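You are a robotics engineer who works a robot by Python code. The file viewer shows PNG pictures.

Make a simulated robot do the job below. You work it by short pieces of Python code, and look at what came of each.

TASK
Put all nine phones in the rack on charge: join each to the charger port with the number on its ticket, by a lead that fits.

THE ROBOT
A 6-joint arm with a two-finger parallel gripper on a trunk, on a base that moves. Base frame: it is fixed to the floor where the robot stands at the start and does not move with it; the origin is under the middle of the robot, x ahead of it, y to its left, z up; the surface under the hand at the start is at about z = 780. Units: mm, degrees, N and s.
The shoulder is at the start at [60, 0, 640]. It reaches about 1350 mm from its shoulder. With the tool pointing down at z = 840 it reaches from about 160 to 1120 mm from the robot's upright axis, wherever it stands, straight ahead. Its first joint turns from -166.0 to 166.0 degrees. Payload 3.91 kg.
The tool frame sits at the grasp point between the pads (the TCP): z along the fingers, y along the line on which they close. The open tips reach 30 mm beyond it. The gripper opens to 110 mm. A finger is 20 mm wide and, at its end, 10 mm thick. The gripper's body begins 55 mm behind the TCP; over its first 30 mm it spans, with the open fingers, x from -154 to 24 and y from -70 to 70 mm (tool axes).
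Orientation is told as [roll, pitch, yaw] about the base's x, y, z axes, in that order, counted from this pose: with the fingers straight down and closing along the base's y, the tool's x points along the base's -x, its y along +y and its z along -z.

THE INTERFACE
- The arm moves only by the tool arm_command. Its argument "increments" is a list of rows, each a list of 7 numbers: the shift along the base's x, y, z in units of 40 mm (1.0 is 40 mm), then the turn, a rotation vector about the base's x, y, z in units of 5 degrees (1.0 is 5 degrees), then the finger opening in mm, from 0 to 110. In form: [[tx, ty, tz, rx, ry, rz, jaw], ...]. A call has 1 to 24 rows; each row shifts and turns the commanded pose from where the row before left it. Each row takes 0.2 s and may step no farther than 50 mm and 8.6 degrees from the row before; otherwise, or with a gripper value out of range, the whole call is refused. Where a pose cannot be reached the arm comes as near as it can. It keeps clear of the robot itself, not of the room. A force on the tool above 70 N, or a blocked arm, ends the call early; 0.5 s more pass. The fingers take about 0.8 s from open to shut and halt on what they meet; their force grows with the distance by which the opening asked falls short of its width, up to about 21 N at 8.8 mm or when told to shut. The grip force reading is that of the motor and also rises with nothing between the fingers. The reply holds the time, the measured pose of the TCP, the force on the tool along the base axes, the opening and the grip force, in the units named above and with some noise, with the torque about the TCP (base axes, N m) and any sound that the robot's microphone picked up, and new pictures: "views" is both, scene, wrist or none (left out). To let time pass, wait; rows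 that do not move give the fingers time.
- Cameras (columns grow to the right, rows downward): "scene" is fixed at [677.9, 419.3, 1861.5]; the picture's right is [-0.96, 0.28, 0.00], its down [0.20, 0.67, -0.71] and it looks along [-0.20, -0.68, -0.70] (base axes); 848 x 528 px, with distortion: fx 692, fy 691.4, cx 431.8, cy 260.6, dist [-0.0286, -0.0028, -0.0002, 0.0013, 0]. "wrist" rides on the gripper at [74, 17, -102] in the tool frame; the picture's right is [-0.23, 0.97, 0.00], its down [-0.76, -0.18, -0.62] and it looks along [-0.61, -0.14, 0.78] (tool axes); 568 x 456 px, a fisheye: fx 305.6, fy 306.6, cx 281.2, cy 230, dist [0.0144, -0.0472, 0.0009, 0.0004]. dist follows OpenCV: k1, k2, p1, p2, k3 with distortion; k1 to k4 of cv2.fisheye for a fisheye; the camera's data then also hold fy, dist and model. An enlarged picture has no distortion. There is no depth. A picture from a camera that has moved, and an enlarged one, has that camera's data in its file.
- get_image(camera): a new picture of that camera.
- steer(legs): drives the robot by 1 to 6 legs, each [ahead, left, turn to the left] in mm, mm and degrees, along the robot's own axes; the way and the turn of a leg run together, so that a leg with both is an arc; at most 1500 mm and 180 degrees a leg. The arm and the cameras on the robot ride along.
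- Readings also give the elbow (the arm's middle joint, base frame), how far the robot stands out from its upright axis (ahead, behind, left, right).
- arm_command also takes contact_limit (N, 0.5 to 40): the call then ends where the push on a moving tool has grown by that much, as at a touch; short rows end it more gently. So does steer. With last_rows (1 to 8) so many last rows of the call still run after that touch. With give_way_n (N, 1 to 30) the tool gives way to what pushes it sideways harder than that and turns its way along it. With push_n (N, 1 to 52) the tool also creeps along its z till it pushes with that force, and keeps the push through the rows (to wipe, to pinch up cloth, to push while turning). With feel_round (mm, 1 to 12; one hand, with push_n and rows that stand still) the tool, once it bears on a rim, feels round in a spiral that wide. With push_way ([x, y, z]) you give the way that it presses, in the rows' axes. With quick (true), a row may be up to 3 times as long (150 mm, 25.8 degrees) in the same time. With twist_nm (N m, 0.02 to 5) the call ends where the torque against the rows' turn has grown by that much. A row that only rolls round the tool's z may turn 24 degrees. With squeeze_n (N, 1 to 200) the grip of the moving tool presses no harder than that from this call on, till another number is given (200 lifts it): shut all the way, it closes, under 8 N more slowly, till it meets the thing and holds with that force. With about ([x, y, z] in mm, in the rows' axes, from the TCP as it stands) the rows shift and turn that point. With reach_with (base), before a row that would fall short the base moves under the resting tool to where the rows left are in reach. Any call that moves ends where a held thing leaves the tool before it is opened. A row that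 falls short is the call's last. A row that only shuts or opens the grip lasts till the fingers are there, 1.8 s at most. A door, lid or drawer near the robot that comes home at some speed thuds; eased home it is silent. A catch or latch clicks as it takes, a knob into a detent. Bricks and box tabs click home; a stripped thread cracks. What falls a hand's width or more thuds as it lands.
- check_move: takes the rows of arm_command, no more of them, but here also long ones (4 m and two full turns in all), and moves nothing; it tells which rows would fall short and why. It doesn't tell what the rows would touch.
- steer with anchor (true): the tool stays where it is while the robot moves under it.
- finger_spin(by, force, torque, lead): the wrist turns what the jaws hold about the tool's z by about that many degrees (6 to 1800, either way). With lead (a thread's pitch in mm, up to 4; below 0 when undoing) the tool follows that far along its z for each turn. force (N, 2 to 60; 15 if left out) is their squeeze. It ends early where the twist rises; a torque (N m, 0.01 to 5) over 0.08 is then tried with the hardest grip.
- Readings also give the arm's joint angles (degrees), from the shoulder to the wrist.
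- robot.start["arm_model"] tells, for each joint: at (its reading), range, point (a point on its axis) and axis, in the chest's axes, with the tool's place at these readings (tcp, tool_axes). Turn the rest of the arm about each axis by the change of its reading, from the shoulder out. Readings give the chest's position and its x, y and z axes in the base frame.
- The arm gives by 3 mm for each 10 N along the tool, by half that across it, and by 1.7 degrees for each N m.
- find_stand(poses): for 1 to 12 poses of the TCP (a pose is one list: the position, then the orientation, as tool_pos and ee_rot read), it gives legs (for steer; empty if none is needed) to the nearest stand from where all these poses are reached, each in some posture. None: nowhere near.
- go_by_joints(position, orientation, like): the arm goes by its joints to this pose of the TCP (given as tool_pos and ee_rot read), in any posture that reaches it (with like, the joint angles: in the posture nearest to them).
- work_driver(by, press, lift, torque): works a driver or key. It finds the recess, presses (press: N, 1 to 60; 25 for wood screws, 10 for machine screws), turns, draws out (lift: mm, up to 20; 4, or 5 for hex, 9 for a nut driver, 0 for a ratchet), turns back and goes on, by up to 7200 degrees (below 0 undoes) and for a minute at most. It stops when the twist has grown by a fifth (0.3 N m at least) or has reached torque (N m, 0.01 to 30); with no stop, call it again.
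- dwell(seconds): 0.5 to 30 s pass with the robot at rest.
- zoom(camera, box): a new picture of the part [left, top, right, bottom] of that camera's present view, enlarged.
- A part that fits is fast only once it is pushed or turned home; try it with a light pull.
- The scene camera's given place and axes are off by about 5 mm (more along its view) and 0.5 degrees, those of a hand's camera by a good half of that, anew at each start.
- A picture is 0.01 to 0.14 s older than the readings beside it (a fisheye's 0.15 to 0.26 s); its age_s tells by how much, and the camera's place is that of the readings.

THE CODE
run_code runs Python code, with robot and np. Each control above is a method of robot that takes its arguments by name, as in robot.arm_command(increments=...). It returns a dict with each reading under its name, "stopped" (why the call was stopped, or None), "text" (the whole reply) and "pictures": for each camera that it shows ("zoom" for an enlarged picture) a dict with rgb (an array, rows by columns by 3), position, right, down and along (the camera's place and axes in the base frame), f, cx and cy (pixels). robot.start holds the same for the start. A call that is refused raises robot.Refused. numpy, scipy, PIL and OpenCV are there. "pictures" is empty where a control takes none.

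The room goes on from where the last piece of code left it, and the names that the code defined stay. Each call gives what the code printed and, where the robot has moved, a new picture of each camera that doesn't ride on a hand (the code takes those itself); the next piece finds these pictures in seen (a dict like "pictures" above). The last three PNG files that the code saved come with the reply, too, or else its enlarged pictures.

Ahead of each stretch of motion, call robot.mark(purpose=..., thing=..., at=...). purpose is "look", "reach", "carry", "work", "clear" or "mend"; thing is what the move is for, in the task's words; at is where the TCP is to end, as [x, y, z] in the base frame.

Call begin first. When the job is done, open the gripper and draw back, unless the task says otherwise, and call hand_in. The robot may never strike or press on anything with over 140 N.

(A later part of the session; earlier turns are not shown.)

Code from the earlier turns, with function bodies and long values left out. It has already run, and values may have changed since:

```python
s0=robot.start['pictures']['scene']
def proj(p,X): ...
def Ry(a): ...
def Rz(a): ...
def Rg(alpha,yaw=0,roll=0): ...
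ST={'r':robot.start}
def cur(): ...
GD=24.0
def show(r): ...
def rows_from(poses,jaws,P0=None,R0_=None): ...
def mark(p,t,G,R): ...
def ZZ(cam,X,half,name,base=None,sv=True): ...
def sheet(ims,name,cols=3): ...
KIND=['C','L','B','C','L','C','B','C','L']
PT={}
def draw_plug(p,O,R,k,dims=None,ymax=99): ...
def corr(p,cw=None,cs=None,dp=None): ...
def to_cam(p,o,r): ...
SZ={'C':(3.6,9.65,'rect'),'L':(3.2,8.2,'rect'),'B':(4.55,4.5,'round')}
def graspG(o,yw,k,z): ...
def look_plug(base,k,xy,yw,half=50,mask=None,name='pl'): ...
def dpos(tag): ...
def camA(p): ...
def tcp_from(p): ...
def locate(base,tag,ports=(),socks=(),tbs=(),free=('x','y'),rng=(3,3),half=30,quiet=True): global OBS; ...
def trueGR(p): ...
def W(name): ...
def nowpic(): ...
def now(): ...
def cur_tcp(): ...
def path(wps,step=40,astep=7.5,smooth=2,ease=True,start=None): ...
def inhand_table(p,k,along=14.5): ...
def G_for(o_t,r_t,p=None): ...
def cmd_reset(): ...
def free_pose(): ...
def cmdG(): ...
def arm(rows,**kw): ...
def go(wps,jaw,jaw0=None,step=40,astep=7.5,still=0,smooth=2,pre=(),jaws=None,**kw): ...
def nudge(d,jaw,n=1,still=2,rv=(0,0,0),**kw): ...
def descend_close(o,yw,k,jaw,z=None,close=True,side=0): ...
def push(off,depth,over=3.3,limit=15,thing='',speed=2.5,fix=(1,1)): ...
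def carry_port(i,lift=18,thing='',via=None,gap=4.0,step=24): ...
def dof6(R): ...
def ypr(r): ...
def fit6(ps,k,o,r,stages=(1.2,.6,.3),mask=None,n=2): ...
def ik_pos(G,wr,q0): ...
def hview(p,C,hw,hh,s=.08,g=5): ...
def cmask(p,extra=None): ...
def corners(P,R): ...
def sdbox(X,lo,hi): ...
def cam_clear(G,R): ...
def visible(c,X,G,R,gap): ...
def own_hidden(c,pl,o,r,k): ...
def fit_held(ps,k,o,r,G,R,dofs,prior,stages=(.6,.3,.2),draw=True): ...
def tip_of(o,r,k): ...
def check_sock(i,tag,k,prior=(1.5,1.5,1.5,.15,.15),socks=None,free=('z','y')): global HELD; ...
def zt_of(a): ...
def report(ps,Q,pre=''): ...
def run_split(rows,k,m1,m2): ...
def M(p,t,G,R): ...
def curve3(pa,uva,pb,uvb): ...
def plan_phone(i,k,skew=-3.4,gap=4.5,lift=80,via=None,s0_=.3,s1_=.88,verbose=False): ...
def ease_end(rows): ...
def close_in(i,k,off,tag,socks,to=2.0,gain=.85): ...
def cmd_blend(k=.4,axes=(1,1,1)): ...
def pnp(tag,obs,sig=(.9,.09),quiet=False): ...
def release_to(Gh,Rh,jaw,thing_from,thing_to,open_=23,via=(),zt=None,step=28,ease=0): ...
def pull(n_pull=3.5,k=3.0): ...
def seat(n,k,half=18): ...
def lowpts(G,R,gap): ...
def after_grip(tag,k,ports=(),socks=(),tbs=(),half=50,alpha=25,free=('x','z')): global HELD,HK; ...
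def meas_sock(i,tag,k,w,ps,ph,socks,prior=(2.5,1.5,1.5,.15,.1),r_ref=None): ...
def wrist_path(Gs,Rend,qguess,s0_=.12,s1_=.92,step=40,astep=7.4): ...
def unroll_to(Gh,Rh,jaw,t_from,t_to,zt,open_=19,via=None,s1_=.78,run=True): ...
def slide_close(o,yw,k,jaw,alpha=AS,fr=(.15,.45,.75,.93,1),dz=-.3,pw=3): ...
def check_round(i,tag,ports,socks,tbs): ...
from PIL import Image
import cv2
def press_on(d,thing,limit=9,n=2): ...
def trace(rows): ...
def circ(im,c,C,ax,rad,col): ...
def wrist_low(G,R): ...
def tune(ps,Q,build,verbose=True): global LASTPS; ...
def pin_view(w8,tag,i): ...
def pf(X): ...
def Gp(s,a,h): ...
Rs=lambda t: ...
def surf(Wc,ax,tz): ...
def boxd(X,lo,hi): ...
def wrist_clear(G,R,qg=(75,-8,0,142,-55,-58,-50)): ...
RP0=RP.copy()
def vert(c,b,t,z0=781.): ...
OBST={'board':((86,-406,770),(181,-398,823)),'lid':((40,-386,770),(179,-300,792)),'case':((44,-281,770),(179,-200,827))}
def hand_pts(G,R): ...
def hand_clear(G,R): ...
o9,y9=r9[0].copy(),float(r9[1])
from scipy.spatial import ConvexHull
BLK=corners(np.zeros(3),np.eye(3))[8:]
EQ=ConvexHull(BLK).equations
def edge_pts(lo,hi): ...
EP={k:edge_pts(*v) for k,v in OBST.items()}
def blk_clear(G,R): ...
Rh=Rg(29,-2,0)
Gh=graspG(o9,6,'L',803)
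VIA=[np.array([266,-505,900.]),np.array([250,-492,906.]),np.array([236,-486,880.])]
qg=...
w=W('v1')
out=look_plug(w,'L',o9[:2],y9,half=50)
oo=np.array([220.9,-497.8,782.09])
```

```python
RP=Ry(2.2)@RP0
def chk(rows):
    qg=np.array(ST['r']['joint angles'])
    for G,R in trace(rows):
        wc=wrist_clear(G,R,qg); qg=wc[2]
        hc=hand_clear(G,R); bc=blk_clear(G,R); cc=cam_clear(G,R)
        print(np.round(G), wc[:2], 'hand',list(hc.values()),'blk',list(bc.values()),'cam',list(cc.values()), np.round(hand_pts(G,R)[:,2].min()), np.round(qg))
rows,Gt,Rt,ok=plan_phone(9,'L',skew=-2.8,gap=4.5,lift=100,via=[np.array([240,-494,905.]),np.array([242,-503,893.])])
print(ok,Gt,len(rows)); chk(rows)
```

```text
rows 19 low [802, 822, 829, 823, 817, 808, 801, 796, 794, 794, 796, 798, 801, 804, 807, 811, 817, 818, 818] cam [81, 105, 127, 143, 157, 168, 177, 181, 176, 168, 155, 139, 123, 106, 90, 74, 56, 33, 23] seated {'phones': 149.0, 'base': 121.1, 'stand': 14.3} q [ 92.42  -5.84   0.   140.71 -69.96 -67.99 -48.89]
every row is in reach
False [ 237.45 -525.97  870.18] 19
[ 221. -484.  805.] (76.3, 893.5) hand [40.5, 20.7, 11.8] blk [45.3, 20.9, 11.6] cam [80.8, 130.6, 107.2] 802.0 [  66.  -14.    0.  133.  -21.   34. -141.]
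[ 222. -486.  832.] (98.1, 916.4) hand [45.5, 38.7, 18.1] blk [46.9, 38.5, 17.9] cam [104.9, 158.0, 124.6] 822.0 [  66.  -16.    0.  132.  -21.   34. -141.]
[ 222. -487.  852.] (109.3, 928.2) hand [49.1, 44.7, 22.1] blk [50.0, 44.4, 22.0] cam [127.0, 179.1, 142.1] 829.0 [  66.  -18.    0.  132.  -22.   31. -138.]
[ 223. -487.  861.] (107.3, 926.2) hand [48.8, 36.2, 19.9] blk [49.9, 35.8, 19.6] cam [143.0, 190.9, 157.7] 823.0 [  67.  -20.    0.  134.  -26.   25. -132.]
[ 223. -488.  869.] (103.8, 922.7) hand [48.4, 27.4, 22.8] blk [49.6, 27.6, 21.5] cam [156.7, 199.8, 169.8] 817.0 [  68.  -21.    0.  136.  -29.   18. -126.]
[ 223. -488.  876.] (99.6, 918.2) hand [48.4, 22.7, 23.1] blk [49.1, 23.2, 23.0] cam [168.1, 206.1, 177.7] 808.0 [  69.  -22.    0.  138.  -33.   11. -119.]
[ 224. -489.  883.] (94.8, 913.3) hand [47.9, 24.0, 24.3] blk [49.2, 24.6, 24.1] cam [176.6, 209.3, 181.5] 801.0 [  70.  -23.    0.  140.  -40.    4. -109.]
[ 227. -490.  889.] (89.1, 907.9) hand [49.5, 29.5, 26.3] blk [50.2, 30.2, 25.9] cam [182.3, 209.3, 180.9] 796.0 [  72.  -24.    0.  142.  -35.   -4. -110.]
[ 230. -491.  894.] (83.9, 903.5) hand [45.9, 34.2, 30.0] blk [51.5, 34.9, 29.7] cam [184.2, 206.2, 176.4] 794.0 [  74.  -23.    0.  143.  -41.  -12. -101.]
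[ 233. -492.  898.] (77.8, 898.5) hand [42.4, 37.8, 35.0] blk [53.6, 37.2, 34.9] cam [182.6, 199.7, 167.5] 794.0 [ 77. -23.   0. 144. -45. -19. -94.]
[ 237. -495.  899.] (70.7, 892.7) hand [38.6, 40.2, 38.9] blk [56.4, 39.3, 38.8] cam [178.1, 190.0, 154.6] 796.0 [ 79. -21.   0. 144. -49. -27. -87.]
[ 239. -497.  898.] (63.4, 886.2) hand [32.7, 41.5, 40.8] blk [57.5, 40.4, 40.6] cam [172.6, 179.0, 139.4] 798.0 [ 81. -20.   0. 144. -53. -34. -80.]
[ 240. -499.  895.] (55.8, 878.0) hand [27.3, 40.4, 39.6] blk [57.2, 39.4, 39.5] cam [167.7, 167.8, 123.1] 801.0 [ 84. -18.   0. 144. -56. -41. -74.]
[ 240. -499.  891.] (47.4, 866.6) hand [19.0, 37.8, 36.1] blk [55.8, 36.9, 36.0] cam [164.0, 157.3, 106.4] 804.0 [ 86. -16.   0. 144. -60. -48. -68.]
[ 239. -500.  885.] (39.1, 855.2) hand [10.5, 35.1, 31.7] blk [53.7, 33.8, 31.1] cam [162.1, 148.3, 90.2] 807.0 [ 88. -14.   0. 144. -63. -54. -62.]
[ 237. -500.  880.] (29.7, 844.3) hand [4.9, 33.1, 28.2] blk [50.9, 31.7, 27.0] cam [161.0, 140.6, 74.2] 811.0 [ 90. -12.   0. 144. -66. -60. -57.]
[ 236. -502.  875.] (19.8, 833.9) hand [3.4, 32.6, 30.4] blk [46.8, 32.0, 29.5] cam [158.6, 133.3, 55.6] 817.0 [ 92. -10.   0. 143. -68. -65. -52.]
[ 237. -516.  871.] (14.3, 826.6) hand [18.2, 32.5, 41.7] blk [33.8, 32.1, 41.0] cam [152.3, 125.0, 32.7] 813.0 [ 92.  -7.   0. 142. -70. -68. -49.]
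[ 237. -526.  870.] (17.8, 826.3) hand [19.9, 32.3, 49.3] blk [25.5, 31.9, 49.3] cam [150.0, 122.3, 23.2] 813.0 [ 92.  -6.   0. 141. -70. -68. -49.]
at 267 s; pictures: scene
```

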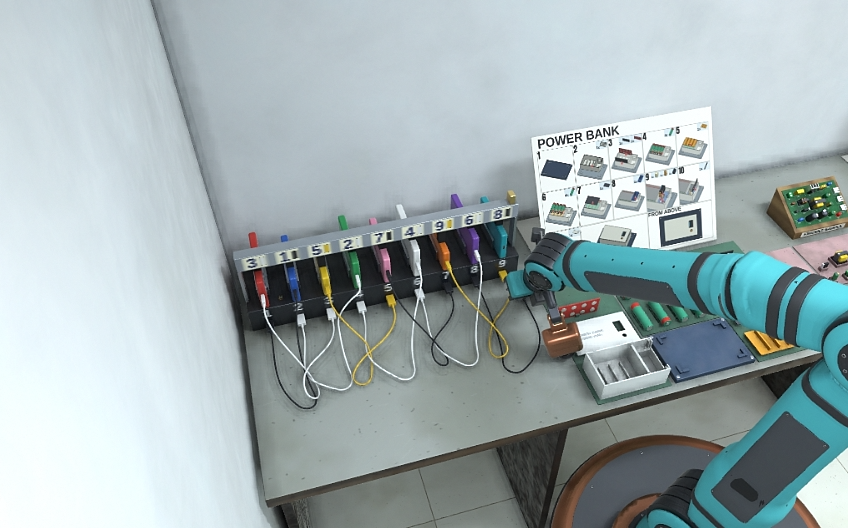

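```python
G0=cmdG()
Gs=[G0,G0+np.array([2,-2,50.]),np.array([227,-490,905.]),np.array([239,-501,916.]),np.array([239,-511,895.]),Gt+np.array([0,7,3.]),Gt]
ps_,Q_=wrist_path(Gs,Rt,np.array([92.,-6,0,141,-70,-68,-49]),s0_=0.25,s1_=0.88,step=28)
build=lambda P_: rows_from(P_,[0]*len(P_),*free_pose())
rows=tune(ps_,Q_,build)
print(type(rows), len(rows)); chk(rows)
print(robot.check_move(increments=ease_end(rows))['text'][:200], len(ease_end(rows)))
```

```text
tilt ok [-0.5, -0.25, 0.0, 0.25, 0.5]
<class 'list'> 19
[ 222. -484.  804.] (75.7, 892.8) hand [39.9, 20.3, 11.7] blk [45.5, 20.5, 11.6] cam [80.1, 129.9, 106.9] 801.0 [  66.  -14.    0.  133.  -21.   34. -141.]
[ 223. -485.  830.] (96.7, 914.7) hand [45.8, 37.5, 17.2] blk [47.4, 37.4, 16.9] cam [103.1, 156.1, 123.7] 820.0 [  66.  -16.    0.  132.  -21.   34. -141.]
[ 224. -486.  845.] (101.7, 920.2) hand [47.7, 37.1, 17.3] blk [49.1, 36.4, 17.1] cam [122.5, 173.2, 140.6] 821.0 [  66.  -18.    0.  133.  -23.   30. -137.]
[ 224. -487.  854.] (100.0, 918.5) hand [48.1, 28.4, 17.8] blk [49.5, 28.1, 17.8] cam [138.0, 184.6, 155.1] 815.0 [  67.  -19.    0.  135.  -26.   24. -131.]
[ 224. -487.  862.] (97.1, 915.5) hand [48.1, 21.5, 21.0] blk [49.5, 21.5, 19.8] cam [151.3, 193.4, 166.4] 810.0 [  68.  -21.    0.  137.  -30.   17. -125.]
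[ 225. -488.  869.] (93.6, 911.8) hand [48.8, 19.8, 21.5] blk [49.6, 20.3, 20.8] cam [162.6, 199.8, 173.9] 802.0 [  69.  -22.    0.  139.  -33.   11. -118.]
[ 225. -488.  876.] (89.8, 908.0) hand [48.6, 22.0, 22.6] blk [50.0, 22.8, 21.7] cam [172.1, 204.2, 178.3] 796.0 [  70.  -23.    0.  140.  -40.    4. -109.]
[ 226. -489.  884.] (85.6, 903.9) hand [45.5, 26.6, 23.3] blk [50.5, 27.4, 22.7] cam [180.6, 206.9, 179.5] 792.0 [  72.  -23.    0.  142.  -35.   -4. -111.]
[ 226. -489.  891.] (82.0, 900.9) hand [42.8, 30.5, 26.3] blk [51.0, 31.2, 26.2] cam [186.0, 207.1, 177.0] 792.0 [  75.  -23.    0.  143.  -41.  -12. -101.]
[ 227. -490.  898.] (78.3, 898.3) hand [41.4, 34.0, 30.5] blk [52.1, 33.9, 30.5] cam [188.3, 204.5, 170.8] 794.0 [ 77. -23.   0. 144. -45. -19. -94.]
[ 229. -492.  903.] (74.7, 896.1) hand [41.5, 38.4, 34.4] blk [53.9, 37.4, 34.4] cam [187.2, 199.0, 160.9] 799.0 [ 80. -22.   0. 144. -49. -27. -87.]
[ 232. -495.  908.] (71.5, 894.1) hand [40.3, 42.4, 38.0] blk [55.1, 40.7, 37.9] cam [182.9, 190.7, 147.8] 805.0 [ 82. -21.   0. 144. -53. -34. -80.]
[ 235. -498.  910.] (67.8, 887.9) hand [38.7, 45.4, 40.6] blk [55.4, 43.3, 40.5] cam [176.4, 179.9, 131.8] 811.0 [ 84. -19.   0. 144. -56. -41. -74.]
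[ 237. -501.  910.] (63.1, 879.8) hand [34.5, 47.1, 42.1] blk [54.5, 44.7, 42.0] cam [168.9, 167.3, 113.7] 817.0 [ 87. -17.   0. 144. -60. -48. -68.]
[ 238. -505.  907.] (56.4, 870.8) hand [29.5, 47.4, 43.2] blk [52.4, 44.7, 41.9] cam [162.2, 154.5, 94.8] 823.0 [ 88. -15.   0. 143. -63. -54. -62.]
[ 239. -508.  901.] (45.5, 860.2) hand [25.1, 46.2, 43.9] blk [49.0, 44.1, 43.1] cam [157.2, 142.3, 75.5] 826.0 [ 90. -12.   0. 142. -66. -60. -57.]
[ 239. -511.  893.] (34.1, 847.9) hand [22.1, 44.5, 45.3] blk [44.4, 43.1, 44.9] cam [153.5, 131.5, 54.1] 829.0 [ 92. -10.   0. 142. -68. -65. -52.]
[ 238. -519.  878.] (21.1, 832.4) hand [22.7, 37.3, 47.5] blk [33.5, 36.6, 46.7] cam [150.6, 123.8, 32.4] 820.0 [ 92.  -7.   0. 141. -70. -68. -49.]
[ 237. -526.  870.] (17.8, 826.3) hand [19.9, 32.3, 49.3] blk [25.5, 31.9, 49.3] cam [150.0, 122.3, 23.2] 813.0 [ 92.  -6.   0. 141. -70. -68. -49.]
every row is in reach 20
at 267 s; pictures: scene
```

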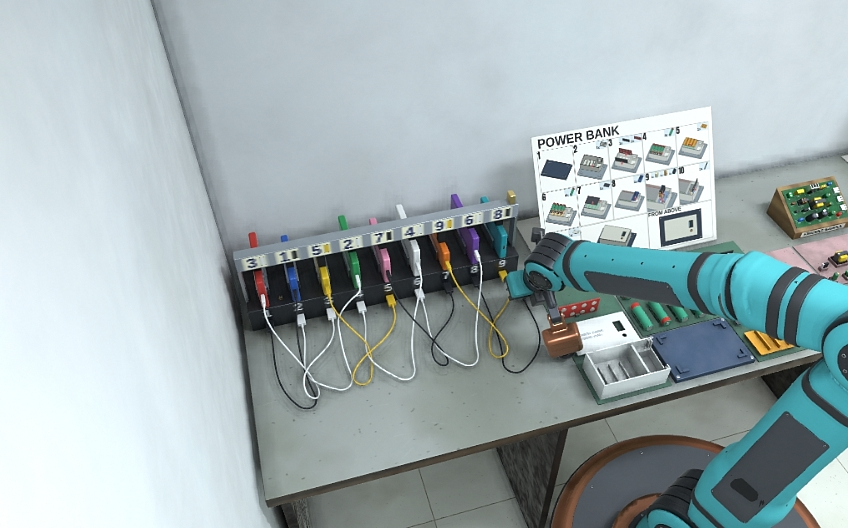

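```python
Gs=[G0,G0+np.array([2,-2,55.]),np.array([227,-490,908.]),np.array([239,-501,918.]),np.array([239,-511,895.]),Gt+np.array([0,7,3.]),Gt]
ps_,Q_=wrist_path(Gs,Rt,np.array([92.,-6,0,141,-70,-68,-49]),s0_=0.36,s1_=0.89,step=30)
rows=tune(ps_,Q_,build)
tr=trace(rows)
lo=[hand_pts(G,R)[:,2].min() for G,R in tr]; hc=min(min(hand_clear(G,R).values()) for G,R in tr[2:]); 
print(len(rows), np.round(lo), hc, min(cam_clear(G,R)['stand'] for G,R in tr))
rr=ease_end(rows); okk='every row' in robot.check_move(increments=rr)['text']
assert okk and hc>14 and min(lo[2:])>797 and len(rr)<=21
mark('carry','black lead, small plug to phone 9',Gt,Rt)
r=arm(rr+[[0]*7]*(min(4,24-len(rr)))); show(r)
w,ps,ph=check_sock(9,'v3','L')
off,o,r_=meas_sock(9,'v3','L',w,ps,ph,(8,9))
```

```text
tilt ok [-0.5, -0.25, 0.0, 0.25]
18 [803. 825. 839. 832. 825. 816. 808. 804. 802. 803. 806. 810. 814. 819. 823. 827. 821. 813.] 19.9 23.2
t 271.8 stop None G [232.98, -532.18, 878.56] rot [-87.7, 0.8, 58.2] F [-0.1, 0.0, -0.2] T [-0.02, -0.02, -0.02] gap 9.8 21.0 q [92.4, -5.8, 0.0, 140.7, -70.0, -68.1, -49.0]
   > mean force: [-0.02, -0.12, -0.09]
   > joints allow a turn about the tool's z of: [220.0, -120.0]
pnp [-0.02, -1.2, -1.42, 0.01, 0.04, -0.04] sd [0.9, 0.37, 0.37] res {'sock8': 0.1}
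pred tip [1.66, 1.98, -0.52]
cands [(16.9, -2.89), (14.1, 0.54), (14.1, -0.27), (13.9, -0.27)]
tip off [-1.24, 2.55, -0.73] skew z,x,roll [-3.32 -0.11  0.18] [0.0, 0.1, 0.03, -0.15, -0.01] 16.9
at 272 s; pictures: scene, v3.png, d.png
```

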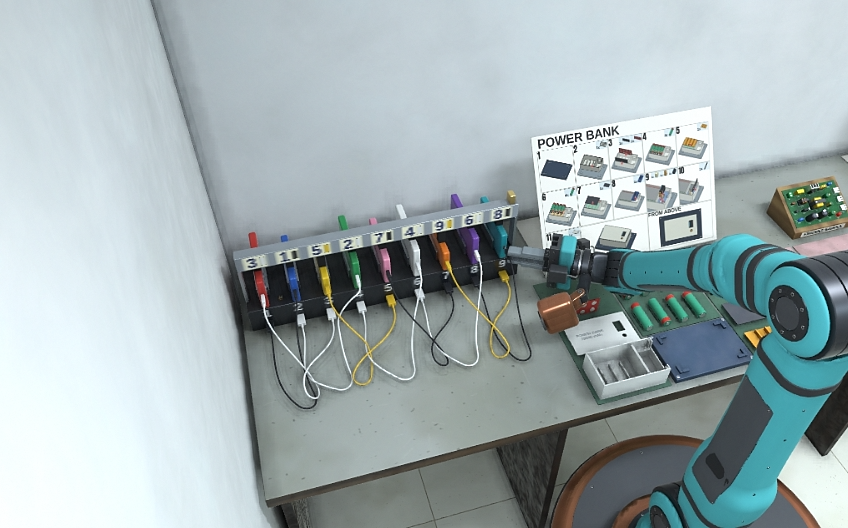

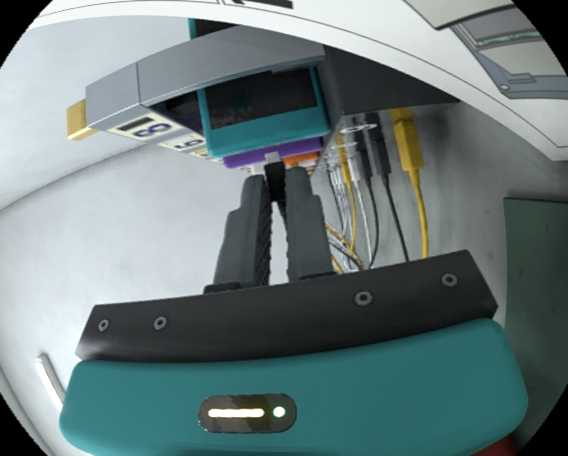

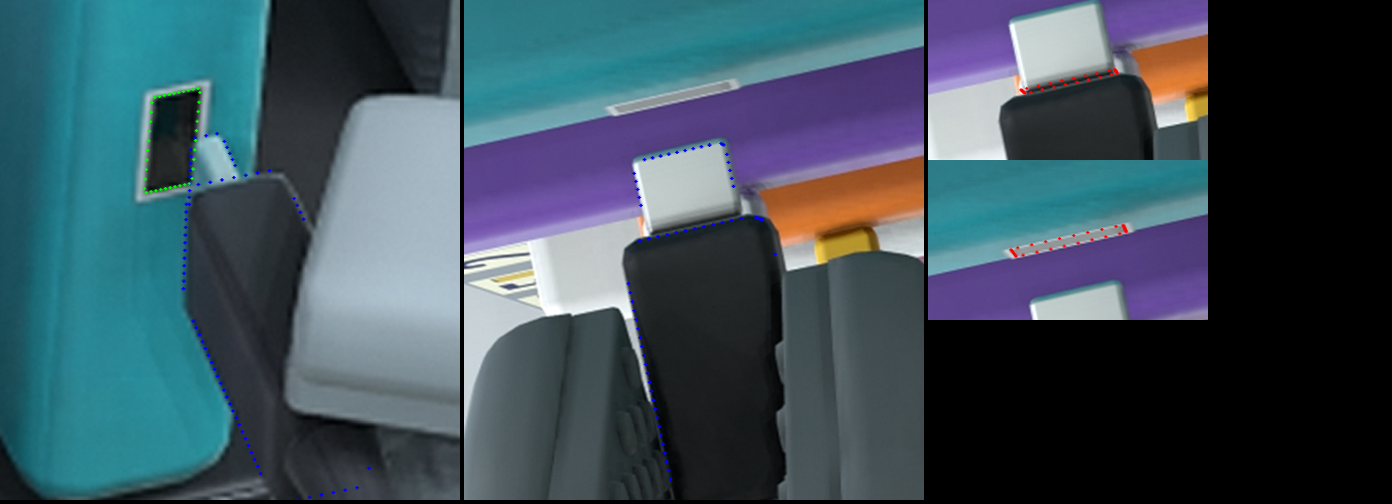

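```python
w,ps,ph=check_sock(9,'v4','L')
off,o,r_=meas_sock(9,'v4','L',w,ps,ph,(9,))
print(now()[0],cmdG(),cam_clear(*now()))
```

```text
pnp [0.07, 0.17, -0.49, 0.0, 0.01, 0.0] sd [0.89, 0.29, 0.26] res {'sock9': 0.0}
pred tip [1.76, 3.46, 0.48]
cands [(17.5, -2.42), (17.4, -2.42), (13.9, 1.01), (13.9, 0.28)]
tip off [-0.69, 3.93, 0.35] skew z,x,roll [-3.3  -0.14  0.16] [-0.0, 0.06, 0.06, -0.16, -0.02] 17.4
[ 236.78 -526.62  870.45] [ 237.45 -525.97  870.18] {'phones': 150.6, 'base': 122.9, 'stand': 22.6}
at 272 s; pictures: v4.png, d.png
```

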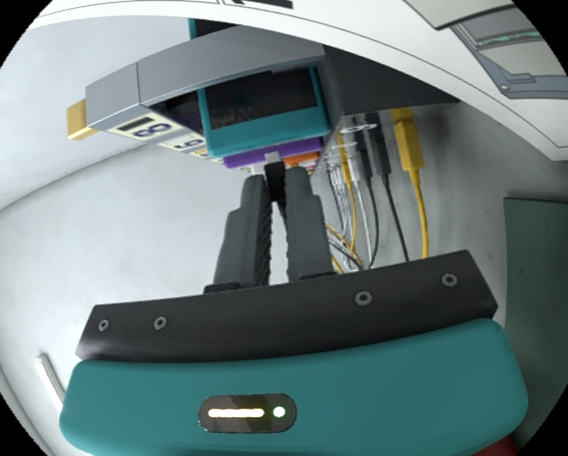

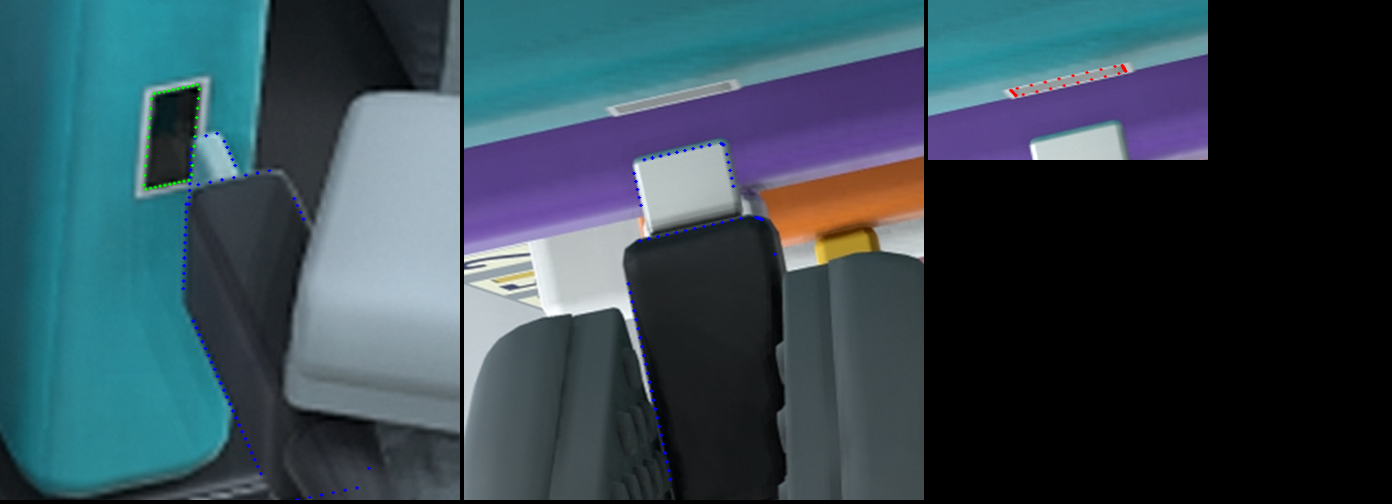

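```python
HELD=to_cam(ph,o,r_)
x=close_in(9,'L',off,'v5',(9,),to=2.0,gain=.85)
pb=ZZ('scene',np.array([110,-535,860.]),35,'pb',corr(s0))
```

```text
t 272.9 stop None G [234.83, -533.52, 877.4] rot [-87.8, 0.8, 58.4] F [0.7, 1.4, 0.4] T [0.0, 0.01, 0.0] gap 9.8 21.0 q [92.3, -5.4, 0.0, 140.5, -69.8, -68.1, -49.3]
   > mean force: [0.43, 0.3, -0.33]
   > joints allow a turn about the tool's z of: [220.0, -120.0]
   moved [3.11, -4.6, -1.41]
pnp [0.0, 0.0, 0.0, 0.0, 0.0, 0.0] sd [0.9, 0.9, 0.9] res {}
pred tip [2.47, -0.66, -1.07]
cands [(16.3, -2.36), (16.2, -2.36), (13.5, -0.96), (13.4, 0.82)]
tip off [0.16, -0.9, -1.25] skew z,x,roll [-3.02 -0.08  0.15] [-0.0, -0.57, 0.02, 0.05, 0.01] 16.3
at 273 s; pictures: scene, v5.png, d.png, pb.png
```

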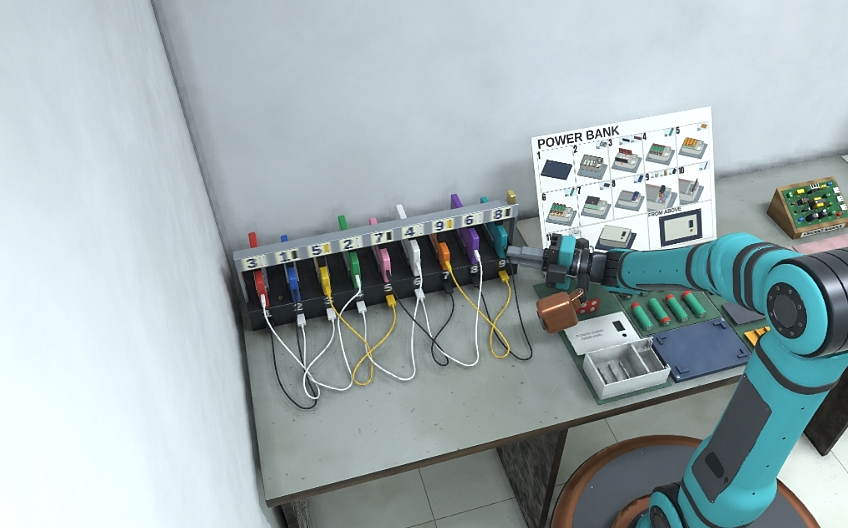

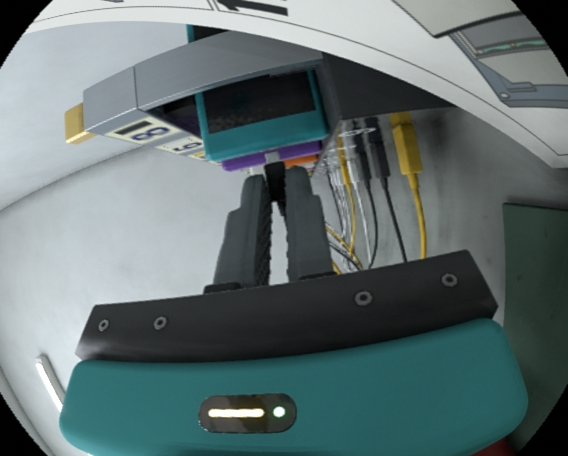

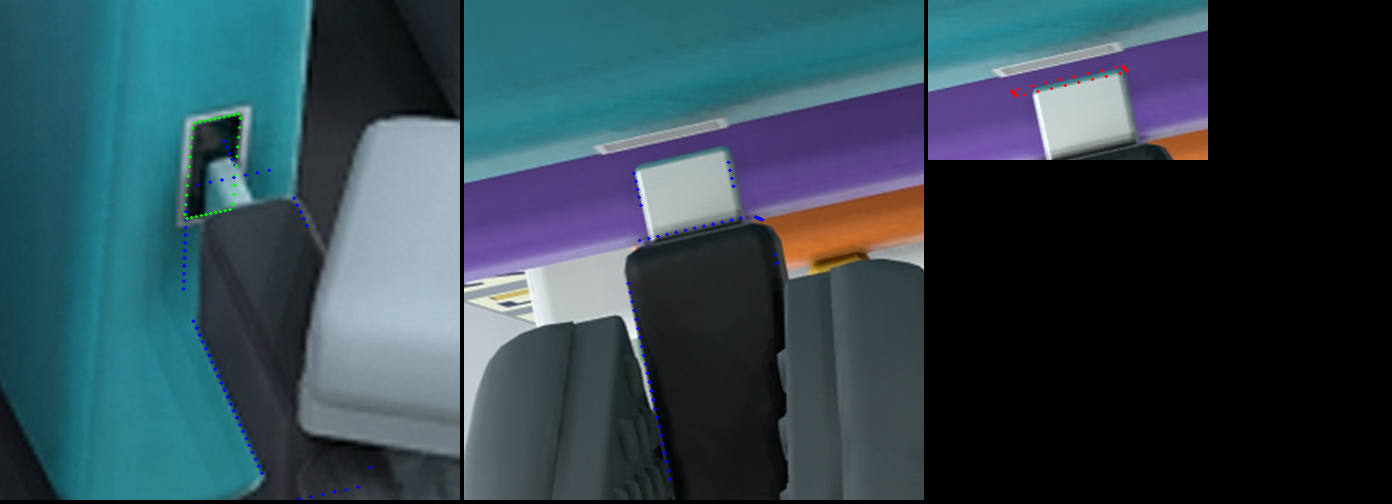

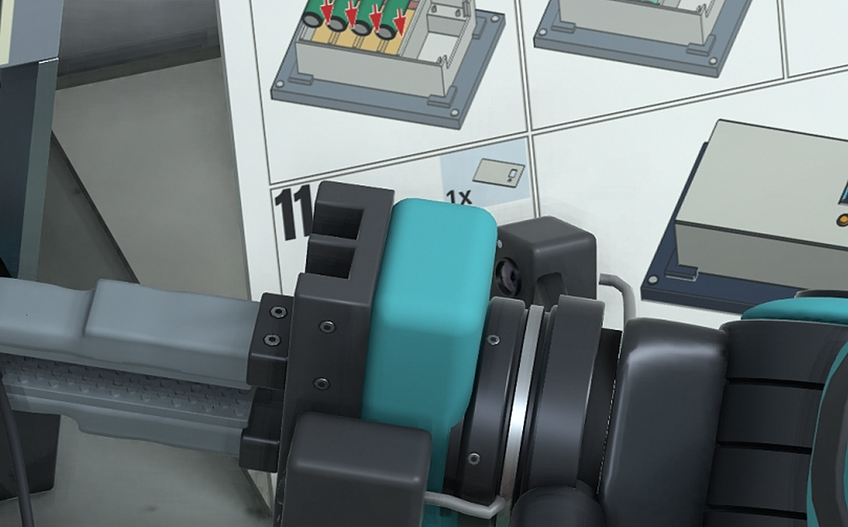

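```python
c=corr(s0); S=PT['sock9']
J=np.array([np.ravel(proj(c,S+e))-np.ravel(proj(c,S)) for e in np.eye(3)]).T
print(SZ, J)
w,ps,ph=check_sock(9,'v6','L')
cs=corr(ps); J=np.array([np.ravel(proj(cs,S+e))-np.ravel(proj(cs,S)) for e in np.eye(3)]).T
h=SZ['L'] if 'L' in SZ else None
print(J, h)
k=95/(abs(J[1,2])*max(h[:2])) ; Jp=J*k; print('panel px/mm',Jp)
rhs=np.array([-29,-3])-Jp[:,1]*(-1.87)-Jp[:,2]*(-1.5)
print('dx',rhs/Jp[:,0], np.linalg.lstsq(Jp[:,:1],rhs,rcond=None)[0])
off,o,r_=meas_sock(9,'v6','L',w,ps,ph,(9,))
```

```text
{'C': (3.6, 9.65, 'rect'), 'L': (3.2, 8.2, 'rect'), 'B': (4.55, 4.5, 'round')} [[-0.45  0.17  0.03]
 [ 0.09  0.32 -0.35]]
[[-5.4   2.02  0.37]
 [ 1.13  3.76 -4.2 ]] (3.2, 8.2, 'rect')
panel px/mm [[-14.9    5.58   1.03]
 [  3.12  10.38 -11.59]]
dx [ 1.14 -0.31] [1.08]
pnp [0.0, 0.0, 0.0, 0.0, 0.0, 0.0] sd [0.9, 0.9, 0.9] res {}
pred tip [2.47, -0.66, -1.07]
cands [(16.5, -2.37), (16.4, -2.36), (13.8, 0.92), (13.7, 0.84)]
tip off [0.16, -0.88, -1.26] skew z,x,roll [-2.96 -0.08  0.15] [0.0, -0.55, 0.02, 0.07, 0.01] 16.5
at 273 s; pictures: v6.png, d.png
```

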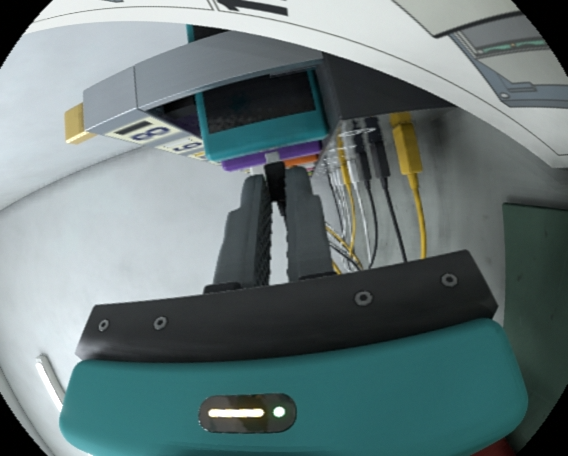

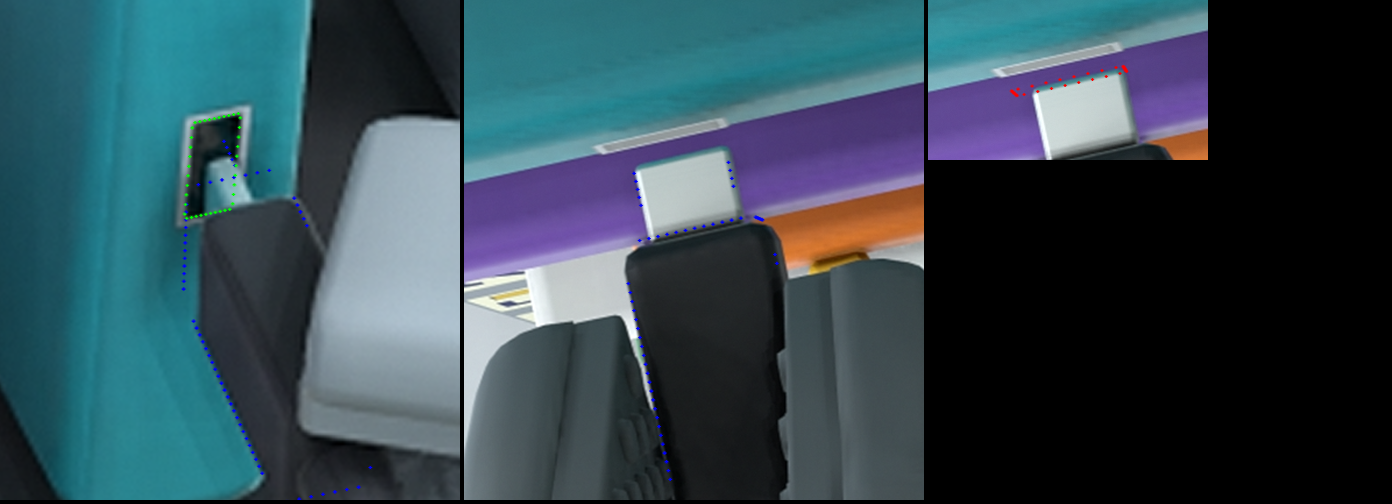

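```python
push(np.array([0.25,2.05,-0.95]),5.5,over=3.0,limit=14,thing='black lead, small plug into phone 9')
```

```text
t 274.9 stop None G [234.51, -541.23, 879.14] rot [-87.9, 0.8, 58.7] F [-1.1, 8.3, 0.4] T [-0.06, -0.04, 0.2] gap 9.8 20.7 q [92.4, -4.7, 0.0, 139.6, -70.2, -68.3, -49.0]
   > mean force: [-1.73, 7.14, -1.14]
   > joints allow a turn about the tool's z of: [220.0, -120.0]
   > heard: snap
   went [2.63, -5.11, 2.52] needed 7.55
at 275 s; pictures: scene
```

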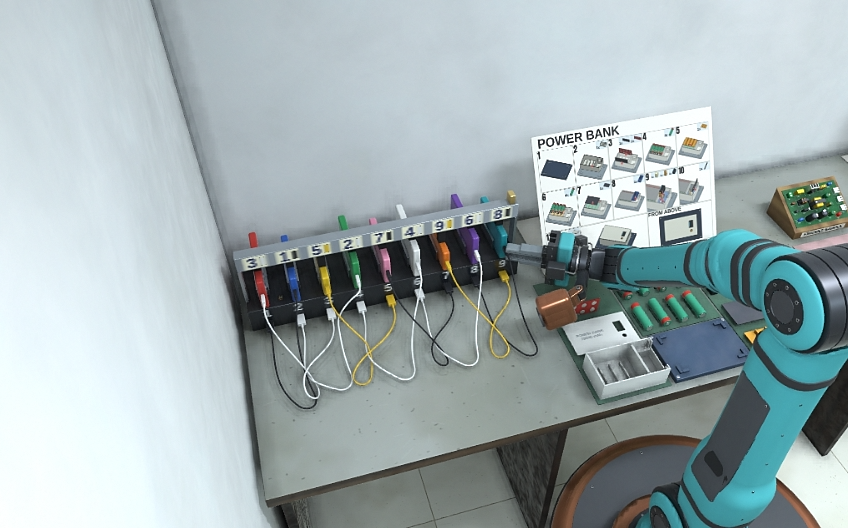

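```python
pull(2.5,2.8)
w=W('v7')
ims=[]
for i in range(1,10):
    p=ZZ('scene',PT['sock%d'%i]+np.array([0,8,0.]),13,'f',corr(s0),sv=False); ims.append(p['rgb'][:,160:690])
sheet([cv2.resize(i_,(400,400),interpolation=cv2.INTER_AREA) for i_ in ims],'socks.png',3)
ims=[]
for i in range(1,10):
    p=ZZ('scene',PT['port%d'%i]+np.array([0,8,0.]),13,'f',corr(s0),sv=False); ims.append(p['rgb'][:,160:690])
sheet([cv2.resize(i_,(400,400),interpolation=cv2.INTER_AREA) for i_ in ims],'ports.png',3)
```

```text
t 276.0 stop None G [234.6, -541.15, 879.0] rot [-87.8, 0.8, 58.3] F [-0.5, -0.5, 0.8] T [-0.01, 0.01, 0.0] gap 9.8 20.9 q [92.2, -4.9, 0.0, 139.8, -69.7, -68.0, -49.2]
   > mean force: [0.29, -0.23, 1.57]
   > joints allow a turn about the tool's z of: [220.0, -120.0]
   moved [-1.61, -2.25, 0.38]
at 276 s; pictures: scene, v7.png, socks.png, ports.png
```

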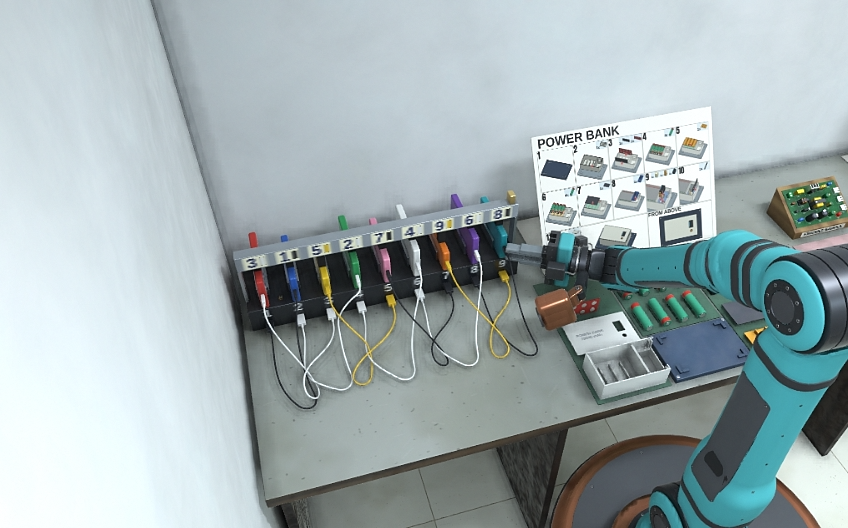

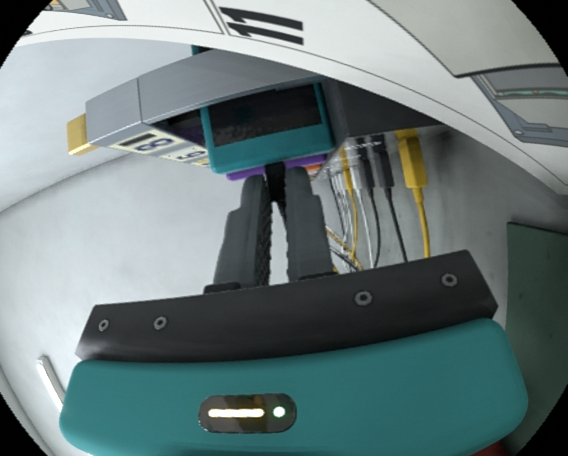

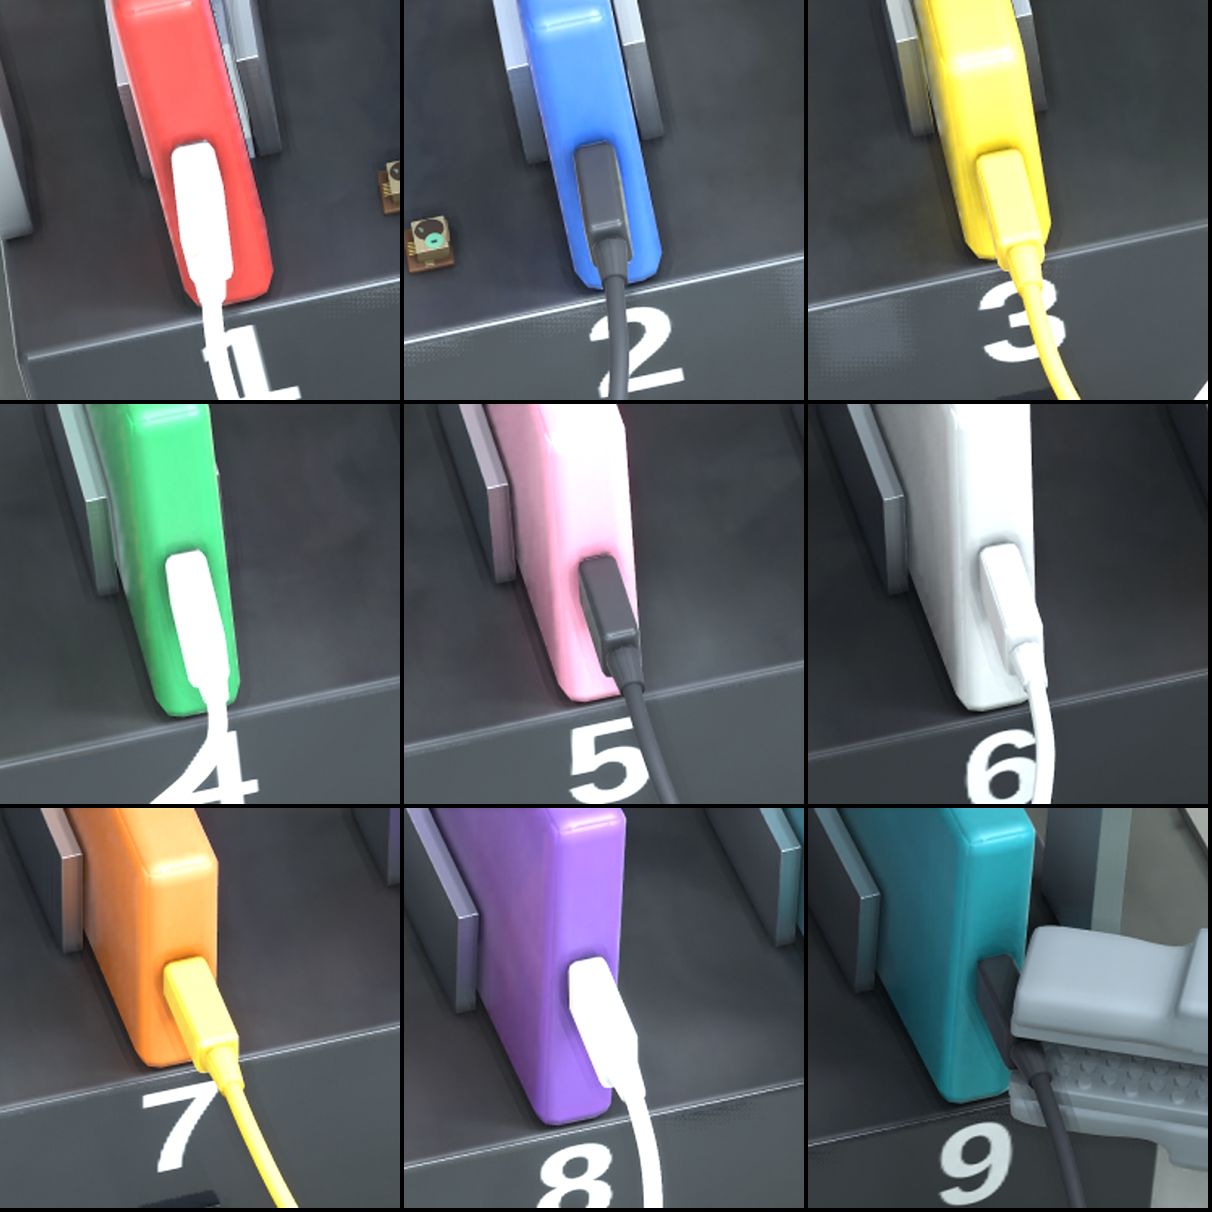

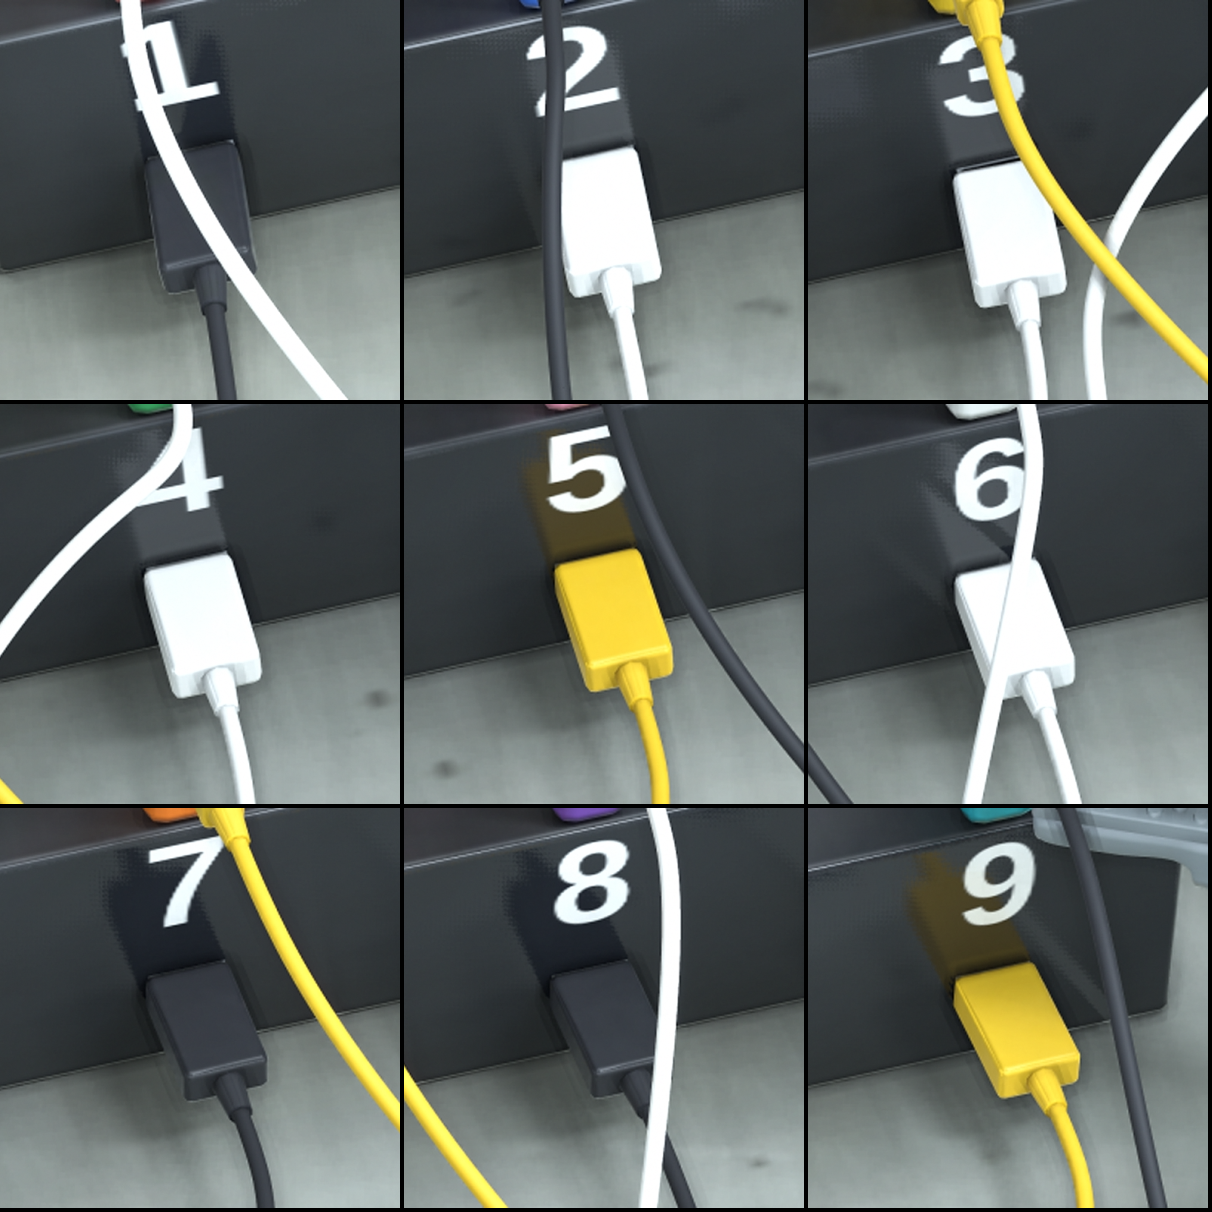

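```python
G,R=now(); mark('work','black lead, small plug in phone 9: light pull',G+np.array([0,1.1,0]),R)
r=arm([[0,1.1/40,0,0,0,0,0]]+[[0]*7]*3); show(r)
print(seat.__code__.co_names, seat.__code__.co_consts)
ims=[]
for i in range(1,10):
    x=seat('port%d'%i,'A'); ims.append(x)
for i in range(1,9):
    x=seat('sock%d'%i,KIND[i] if isinstance(KIND,dict) else KIND[i-1])
print(type(ims[0]))
```

```text
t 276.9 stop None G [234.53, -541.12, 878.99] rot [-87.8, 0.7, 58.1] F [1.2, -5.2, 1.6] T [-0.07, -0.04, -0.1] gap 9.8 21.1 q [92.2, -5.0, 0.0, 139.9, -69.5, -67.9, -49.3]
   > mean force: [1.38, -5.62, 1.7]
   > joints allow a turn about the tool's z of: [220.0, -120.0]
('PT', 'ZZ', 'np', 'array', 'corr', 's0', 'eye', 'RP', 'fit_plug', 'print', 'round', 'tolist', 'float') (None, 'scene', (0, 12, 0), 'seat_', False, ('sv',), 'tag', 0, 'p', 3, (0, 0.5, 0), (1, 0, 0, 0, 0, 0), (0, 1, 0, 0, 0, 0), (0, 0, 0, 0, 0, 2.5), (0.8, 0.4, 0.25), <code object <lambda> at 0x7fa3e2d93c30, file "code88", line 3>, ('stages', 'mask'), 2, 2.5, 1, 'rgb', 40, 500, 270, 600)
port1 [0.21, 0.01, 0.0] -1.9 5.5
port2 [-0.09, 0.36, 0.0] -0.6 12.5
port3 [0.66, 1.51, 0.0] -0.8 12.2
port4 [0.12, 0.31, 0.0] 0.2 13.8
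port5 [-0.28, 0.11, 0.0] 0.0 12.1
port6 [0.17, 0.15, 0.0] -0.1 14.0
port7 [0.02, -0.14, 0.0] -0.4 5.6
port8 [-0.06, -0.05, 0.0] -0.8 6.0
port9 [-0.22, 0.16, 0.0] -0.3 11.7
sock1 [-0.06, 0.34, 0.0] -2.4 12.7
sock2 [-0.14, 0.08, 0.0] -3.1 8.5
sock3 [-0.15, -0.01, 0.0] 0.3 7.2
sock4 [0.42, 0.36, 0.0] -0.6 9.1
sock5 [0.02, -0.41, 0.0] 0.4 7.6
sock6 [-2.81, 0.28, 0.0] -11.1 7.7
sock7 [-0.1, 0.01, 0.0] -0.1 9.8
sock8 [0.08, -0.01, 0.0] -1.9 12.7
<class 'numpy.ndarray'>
at 277 s; pictures: scene, 1642_zoom.png, 1643_zoom.png, 1644_zoom.png
```

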